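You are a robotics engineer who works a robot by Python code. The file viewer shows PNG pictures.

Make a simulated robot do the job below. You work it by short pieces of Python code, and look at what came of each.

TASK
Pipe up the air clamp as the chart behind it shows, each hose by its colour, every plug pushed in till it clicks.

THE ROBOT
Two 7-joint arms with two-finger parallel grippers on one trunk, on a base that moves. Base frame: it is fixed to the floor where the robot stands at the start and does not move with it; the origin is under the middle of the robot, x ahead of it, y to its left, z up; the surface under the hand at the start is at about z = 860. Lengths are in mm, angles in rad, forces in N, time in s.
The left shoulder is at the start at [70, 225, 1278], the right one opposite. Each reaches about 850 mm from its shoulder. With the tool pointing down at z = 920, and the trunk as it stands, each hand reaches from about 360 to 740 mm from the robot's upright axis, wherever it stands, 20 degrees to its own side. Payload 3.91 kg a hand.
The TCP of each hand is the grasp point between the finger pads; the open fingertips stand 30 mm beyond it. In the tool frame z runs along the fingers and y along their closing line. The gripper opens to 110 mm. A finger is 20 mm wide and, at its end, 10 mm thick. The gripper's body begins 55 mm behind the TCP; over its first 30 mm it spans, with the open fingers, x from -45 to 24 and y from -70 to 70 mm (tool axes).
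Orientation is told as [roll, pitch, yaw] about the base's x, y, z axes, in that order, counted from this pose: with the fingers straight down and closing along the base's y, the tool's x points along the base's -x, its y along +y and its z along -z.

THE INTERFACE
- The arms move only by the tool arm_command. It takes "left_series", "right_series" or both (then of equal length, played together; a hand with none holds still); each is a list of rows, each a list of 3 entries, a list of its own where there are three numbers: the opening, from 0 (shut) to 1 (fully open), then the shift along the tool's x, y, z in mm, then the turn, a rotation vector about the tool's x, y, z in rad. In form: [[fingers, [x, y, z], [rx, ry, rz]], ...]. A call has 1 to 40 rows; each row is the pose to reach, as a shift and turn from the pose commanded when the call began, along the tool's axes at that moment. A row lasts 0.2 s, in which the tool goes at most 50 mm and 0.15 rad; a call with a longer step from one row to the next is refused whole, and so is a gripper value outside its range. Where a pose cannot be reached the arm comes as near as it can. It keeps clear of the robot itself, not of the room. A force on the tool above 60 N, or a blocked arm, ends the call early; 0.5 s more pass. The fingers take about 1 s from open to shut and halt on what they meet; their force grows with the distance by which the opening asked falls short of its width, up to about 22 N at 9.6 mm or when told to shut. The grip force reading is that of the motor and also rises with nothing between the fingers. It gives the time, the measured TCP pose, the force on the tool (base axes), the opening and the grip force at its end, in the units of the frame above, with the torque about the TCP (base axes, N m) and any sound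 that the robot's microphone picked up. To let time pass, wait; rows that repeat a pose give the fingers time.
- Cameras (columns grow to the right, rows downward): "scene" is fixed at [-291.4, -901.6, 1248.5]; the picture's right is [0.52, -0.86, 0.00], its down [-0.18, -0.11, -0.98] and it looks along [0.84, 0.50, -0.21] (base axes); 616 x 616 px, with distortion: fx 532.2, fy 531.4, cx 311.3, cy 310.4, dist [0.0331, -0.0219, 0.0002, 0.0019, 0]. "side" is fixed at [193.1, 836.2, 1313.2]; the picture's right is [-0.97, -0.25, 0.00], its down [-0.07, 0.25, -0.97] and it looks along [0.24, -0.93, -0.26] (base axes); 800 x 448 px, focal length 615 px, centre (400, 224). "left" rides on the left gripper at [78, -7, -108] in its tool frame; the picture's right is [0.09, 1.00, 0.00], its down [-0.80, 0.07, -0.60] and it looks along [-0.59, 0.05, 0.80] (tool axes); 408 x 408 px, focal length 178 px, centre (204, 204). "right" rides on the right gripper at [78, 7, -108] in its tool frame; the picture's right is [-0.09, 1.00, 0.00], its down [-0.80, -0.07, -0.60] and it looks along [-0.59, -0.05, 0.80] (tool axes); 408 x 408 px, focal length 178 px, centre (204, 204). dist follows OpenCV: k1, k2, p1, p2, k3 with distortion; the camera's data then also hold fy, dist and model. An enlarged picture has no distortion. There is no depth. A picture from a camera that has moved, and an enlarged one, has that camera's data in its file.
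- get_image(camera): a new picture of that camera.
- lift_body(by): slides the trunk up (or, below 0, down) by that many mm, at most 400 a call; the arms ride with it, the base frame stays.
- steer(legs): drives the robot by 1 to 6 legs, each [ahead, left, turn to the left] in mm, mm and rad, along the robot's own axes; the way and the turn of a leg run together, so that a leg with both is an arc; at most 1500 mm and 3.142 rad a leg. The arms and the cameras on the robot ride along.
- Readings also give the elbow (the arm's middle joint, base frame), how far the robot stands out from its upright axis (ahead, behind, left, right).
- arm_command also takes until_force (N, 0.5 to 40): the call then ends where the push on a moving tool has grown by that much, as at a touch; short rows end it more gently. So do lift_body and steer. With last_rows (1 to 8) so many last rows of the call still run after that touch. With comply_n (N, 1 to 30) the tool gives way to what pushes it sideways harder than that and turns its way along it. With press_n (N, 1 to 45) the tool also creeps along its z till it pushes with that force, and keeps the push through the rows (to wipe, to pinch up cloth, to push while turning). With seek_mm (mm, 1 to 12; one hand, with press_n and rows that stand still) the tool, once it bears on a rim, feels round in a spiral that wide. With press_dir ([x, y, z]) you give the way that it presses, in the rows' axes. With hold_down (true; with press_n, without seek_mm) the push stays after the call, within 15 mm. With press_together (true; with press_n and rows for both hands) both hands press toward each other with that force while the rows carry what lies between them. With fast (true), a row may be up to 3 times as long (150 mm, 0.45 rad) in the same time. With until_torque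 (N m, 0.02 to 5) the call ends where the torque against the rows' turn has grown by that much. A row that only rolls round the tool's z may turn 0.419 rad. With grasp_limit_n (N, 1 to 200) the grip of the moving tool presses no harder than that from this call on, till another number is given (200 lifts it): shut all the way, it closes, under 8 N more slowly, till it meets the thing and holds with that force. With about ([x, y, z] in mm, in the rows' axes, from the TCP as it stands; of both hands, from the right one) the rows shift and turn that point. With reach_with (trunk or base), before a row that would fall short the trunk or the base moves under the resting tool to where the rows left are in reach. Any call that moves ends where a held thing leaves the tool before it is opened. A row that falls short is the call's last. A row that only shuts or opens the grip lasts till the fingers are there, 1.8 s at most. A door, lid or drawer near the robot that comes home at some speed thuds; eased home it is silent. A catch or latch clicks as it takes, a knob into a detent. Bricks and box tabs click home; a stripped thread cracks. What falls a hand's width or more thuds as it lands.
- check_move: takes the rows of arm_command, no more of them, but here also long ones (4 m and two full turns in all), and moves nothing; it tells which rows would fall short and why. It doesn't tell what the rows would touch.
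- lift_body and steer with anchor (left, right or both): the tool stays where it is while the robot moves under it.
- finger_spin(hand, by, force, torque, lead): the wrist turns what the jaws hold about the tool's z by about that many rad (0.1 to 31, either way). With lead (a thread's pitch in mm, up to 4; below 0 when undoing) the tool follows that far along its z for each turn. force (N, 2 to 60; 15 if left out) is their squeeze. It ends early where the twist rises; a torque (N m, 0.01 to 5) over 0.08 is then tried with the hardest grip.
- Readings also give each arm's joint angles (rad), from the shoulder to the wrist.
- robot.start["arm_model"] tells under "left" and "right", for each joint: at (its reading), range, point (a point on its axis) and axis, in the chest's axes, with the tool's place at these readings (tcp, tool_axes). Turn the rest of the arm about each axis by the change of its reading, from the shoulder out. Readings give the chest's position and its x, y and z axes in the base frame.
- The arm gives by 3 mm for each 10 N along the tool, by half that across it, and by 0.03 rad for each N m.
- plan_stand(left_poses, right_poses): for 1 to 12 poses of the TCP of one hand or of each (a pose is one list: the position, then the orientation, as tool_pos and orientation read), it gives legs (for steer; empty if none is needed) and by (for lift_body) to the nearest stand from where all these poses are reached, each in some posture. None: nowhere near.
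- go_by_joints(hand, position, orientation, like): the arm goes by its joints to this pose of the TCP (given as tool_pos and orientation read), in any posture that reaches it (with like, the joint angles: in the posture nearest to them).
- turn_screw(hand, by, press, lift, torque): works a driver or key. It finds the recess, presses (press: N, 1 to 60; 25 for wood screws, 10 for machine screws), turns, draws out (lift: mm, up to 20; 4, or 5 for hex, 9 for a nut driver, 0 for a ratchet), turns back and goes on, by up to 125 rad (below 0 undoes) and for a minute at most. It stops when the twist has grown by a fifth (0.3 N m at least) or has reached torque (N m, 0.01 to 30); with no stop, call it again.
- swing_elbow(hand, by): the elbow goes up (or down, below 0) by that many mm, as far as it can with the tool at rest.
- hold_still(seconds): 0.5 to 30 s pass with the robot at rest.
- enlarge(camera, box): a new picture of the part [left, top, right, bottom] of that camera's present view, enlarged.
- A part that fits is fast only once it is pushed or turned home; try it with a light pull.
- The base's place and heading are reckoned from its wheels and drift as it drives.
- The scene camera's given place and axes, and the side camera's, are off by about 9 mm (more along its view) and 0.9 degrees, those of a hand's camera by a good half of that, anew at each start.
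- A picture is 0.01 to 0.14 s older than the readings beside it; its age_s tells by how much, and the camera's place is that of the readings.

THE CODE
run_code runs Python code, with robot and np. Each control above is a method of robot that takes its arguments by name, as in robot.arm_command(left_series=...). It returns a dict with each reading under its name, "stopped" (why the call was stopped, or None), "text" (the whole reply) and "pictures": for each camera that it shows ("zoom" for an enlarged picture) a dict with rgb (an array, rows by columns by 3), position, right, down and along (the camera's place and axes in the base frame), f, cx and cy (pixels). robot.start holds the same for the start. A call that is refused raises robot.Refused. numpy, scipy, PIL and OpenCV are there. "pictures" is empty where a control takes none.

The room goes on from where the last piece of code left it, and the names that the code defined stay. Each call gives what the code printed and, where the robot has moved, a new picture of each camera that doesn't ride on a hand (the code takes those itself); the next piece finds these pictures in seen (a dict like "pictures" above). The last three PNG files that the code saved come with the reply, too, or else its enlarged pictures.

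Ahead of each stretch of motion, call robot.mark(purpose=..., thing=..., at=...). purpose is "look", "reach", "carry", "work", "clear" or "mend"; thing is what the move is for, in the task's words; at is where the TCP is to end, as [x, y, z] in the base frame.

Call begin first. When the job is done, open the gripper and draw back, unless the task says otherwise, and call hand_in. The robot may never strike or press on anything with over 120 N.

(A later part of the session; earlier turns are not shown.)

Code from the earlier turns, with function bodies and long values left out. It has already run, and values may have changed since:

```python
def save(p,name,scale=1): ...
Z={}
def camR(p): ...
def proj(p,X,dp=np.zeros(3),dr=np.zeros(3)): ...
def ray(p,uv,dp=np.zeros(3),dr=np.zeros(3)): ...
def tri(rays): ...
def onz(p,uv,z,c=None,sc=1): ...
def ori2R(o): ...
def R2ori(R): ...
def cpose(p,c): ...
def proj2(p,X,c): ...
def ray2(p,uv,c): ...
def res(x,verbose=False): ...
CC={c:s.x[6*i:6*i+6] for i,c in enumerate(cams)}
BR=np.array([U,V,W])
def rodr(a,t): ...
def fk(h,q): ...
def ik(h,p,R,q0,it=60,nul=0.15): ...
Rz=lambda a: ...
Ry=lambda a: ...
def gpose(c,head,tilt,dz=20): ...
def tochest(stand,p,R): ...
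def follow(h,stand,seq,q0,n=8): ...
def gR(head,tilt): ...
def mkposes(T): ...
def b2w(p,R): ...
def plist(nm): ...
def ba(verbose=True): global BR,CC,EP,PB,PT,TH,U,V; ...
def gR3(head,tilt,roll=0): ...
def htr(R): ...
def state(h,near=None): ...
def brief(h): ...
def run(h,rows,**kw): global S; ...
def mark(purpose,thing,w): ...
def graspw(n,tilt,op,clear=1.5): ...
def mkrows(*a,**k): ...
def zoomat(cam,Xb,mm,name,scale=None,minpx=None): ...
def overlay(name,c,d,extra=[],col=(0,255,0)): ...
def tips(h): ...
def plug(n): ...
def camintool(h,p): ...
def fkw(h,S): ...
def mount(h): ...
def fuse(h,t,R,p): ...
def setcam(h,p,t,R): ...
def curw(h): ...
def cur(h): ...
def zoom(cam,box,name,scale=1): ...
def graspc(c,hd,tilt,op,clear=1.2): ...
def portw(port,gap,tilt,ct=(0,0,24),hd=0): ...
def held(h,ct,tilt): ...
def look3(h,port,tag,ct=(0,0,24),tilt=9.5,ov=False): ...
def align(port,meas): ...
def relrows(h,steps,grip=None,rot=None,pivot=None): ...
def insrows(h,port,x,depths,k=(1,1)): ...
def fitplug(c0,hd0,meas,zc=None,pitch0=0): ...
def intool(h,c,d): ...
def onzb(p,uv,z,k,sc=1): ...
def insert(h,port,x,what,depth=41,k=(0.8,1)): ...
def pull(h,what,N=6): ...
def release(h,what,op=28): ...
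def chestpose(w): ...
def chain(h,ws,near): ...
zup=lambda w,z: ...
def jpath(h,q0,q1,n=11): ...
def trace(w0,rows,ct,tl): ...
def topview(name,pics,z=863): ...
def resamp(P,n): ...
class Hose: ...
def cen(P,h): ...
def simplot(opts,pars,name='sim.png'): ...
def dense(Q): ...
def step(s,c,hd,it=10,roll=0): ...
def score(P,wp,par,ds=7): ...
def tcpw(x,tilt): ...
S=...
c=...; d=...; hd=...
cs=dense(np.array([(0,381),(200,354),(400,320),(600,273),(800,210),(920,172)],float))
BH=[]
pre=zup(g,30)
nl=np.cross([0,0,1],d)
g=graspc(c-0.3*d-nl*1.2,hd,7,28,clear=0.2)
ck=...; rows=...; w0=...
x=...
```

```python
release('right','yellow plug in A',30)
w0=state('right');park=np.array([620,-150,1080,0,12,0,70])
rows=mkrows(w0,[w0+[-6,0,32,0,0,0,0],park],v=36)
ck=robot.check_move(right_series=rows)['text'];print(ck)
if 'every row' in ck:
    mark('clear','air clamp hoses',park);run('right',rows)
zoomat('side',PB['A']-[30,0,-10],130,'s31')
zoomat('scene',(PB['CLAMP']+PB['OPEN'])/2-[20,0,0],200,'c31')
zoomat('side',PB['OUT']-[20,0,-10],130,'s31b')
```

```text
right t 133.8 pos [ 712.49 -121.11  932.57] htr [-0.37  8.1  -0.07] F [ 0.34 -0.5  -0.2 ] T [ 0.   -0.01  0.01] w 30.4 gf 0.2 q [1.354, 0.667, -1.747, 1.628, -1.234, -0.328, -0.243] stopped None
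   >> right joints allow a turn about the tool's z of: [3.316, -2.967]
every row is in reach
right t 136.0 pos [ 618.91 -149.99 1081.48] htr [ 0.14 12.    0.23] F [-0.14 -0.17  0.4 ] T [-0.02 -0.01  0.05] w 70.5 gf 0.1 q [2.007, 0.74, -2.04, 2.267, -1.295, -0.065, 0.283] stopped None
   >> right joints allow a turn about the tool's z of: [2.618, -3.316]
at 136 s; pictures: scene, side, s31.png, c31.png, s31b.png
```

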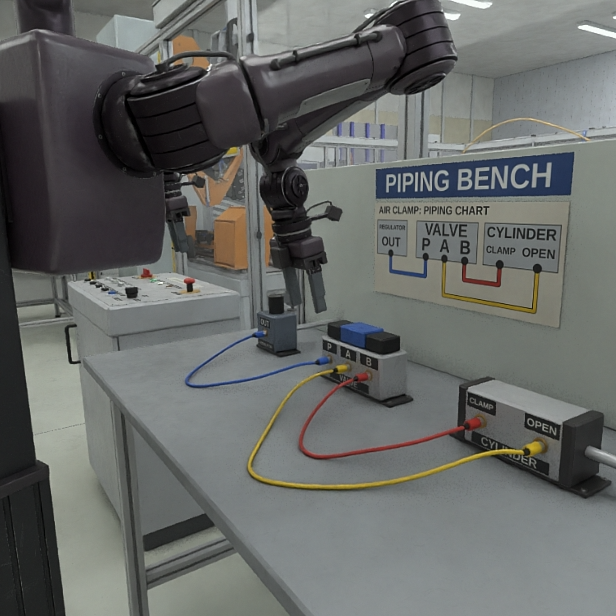

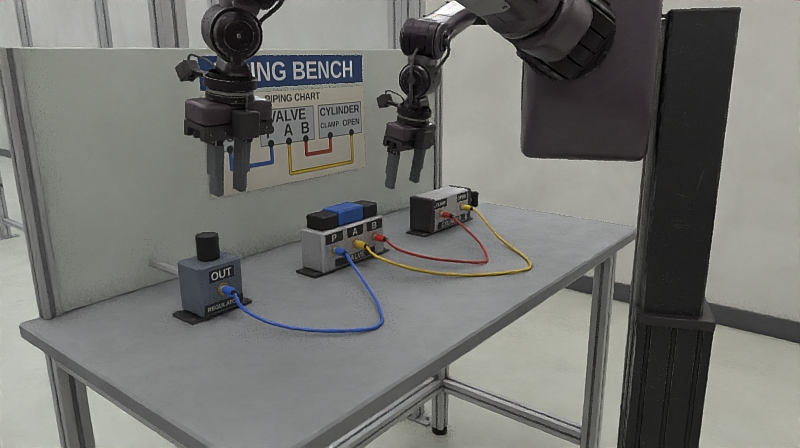

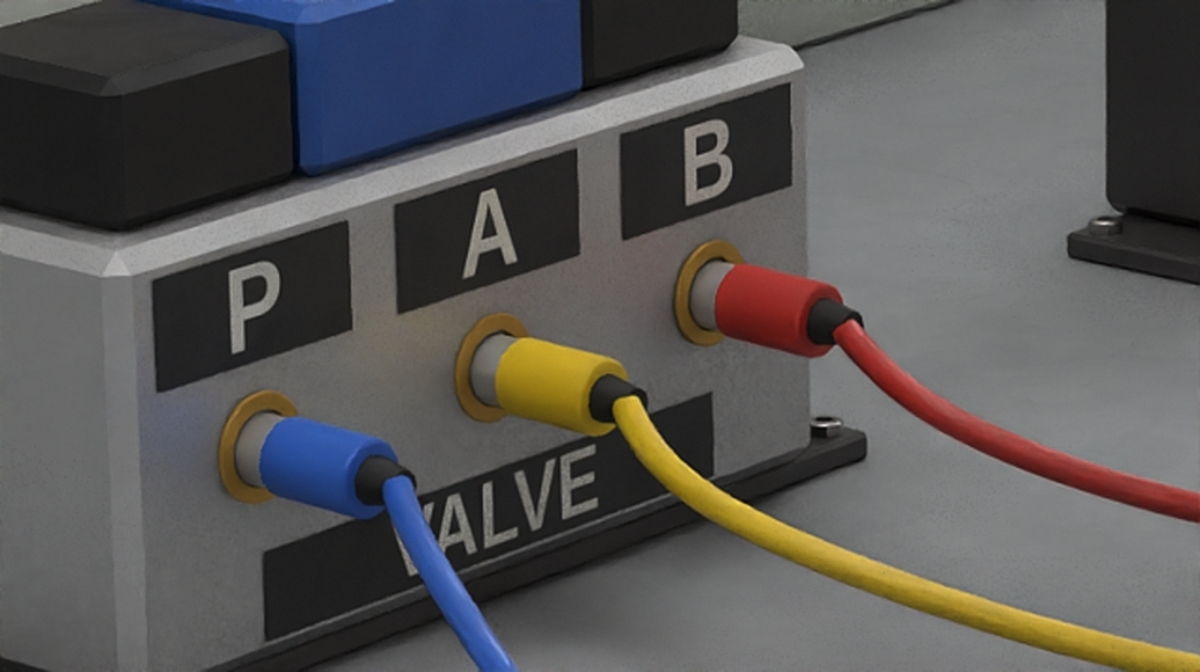

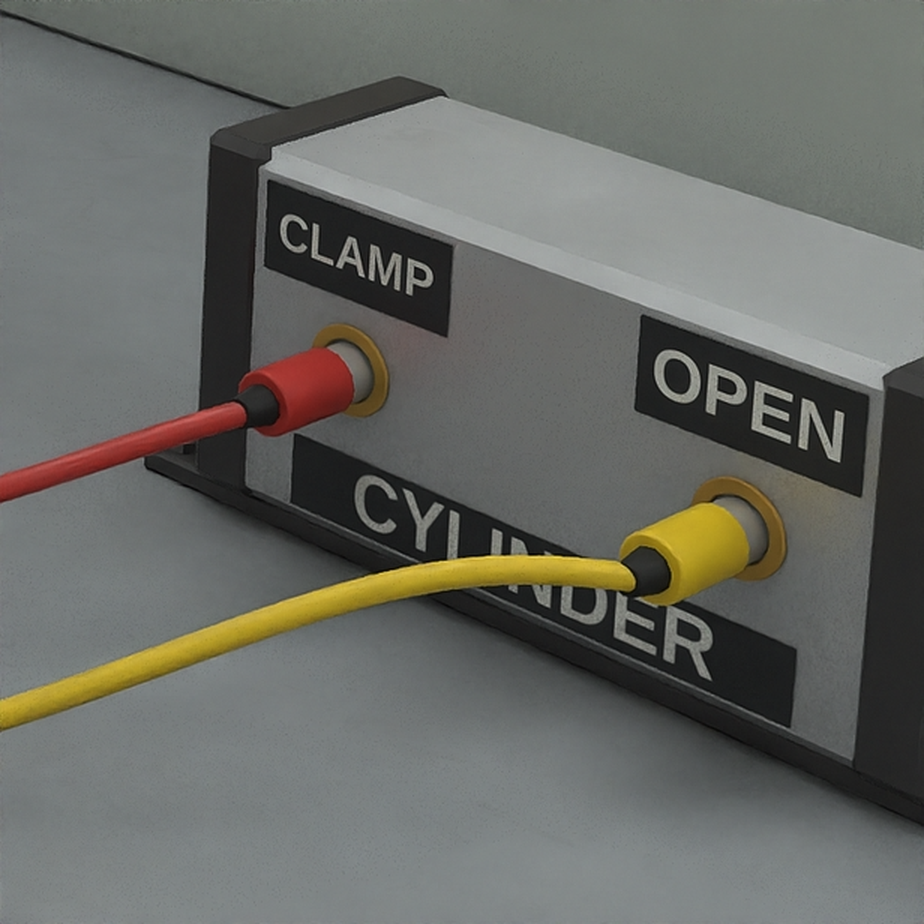

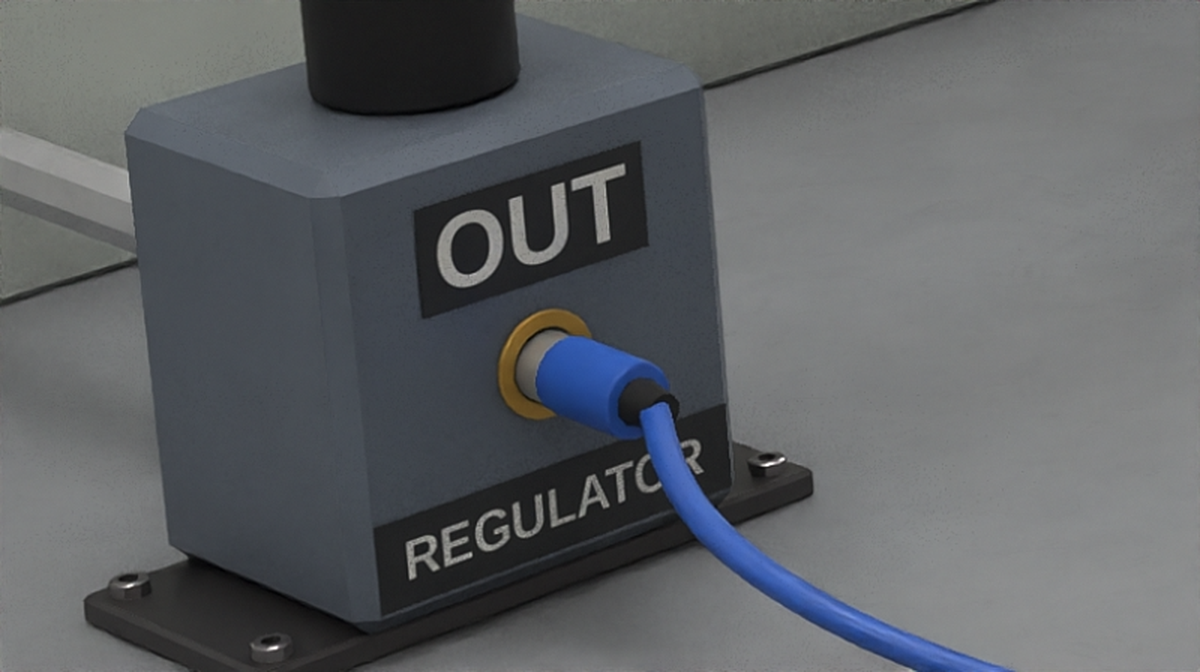

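Request:
hand_in()

```text
Handed in.
```

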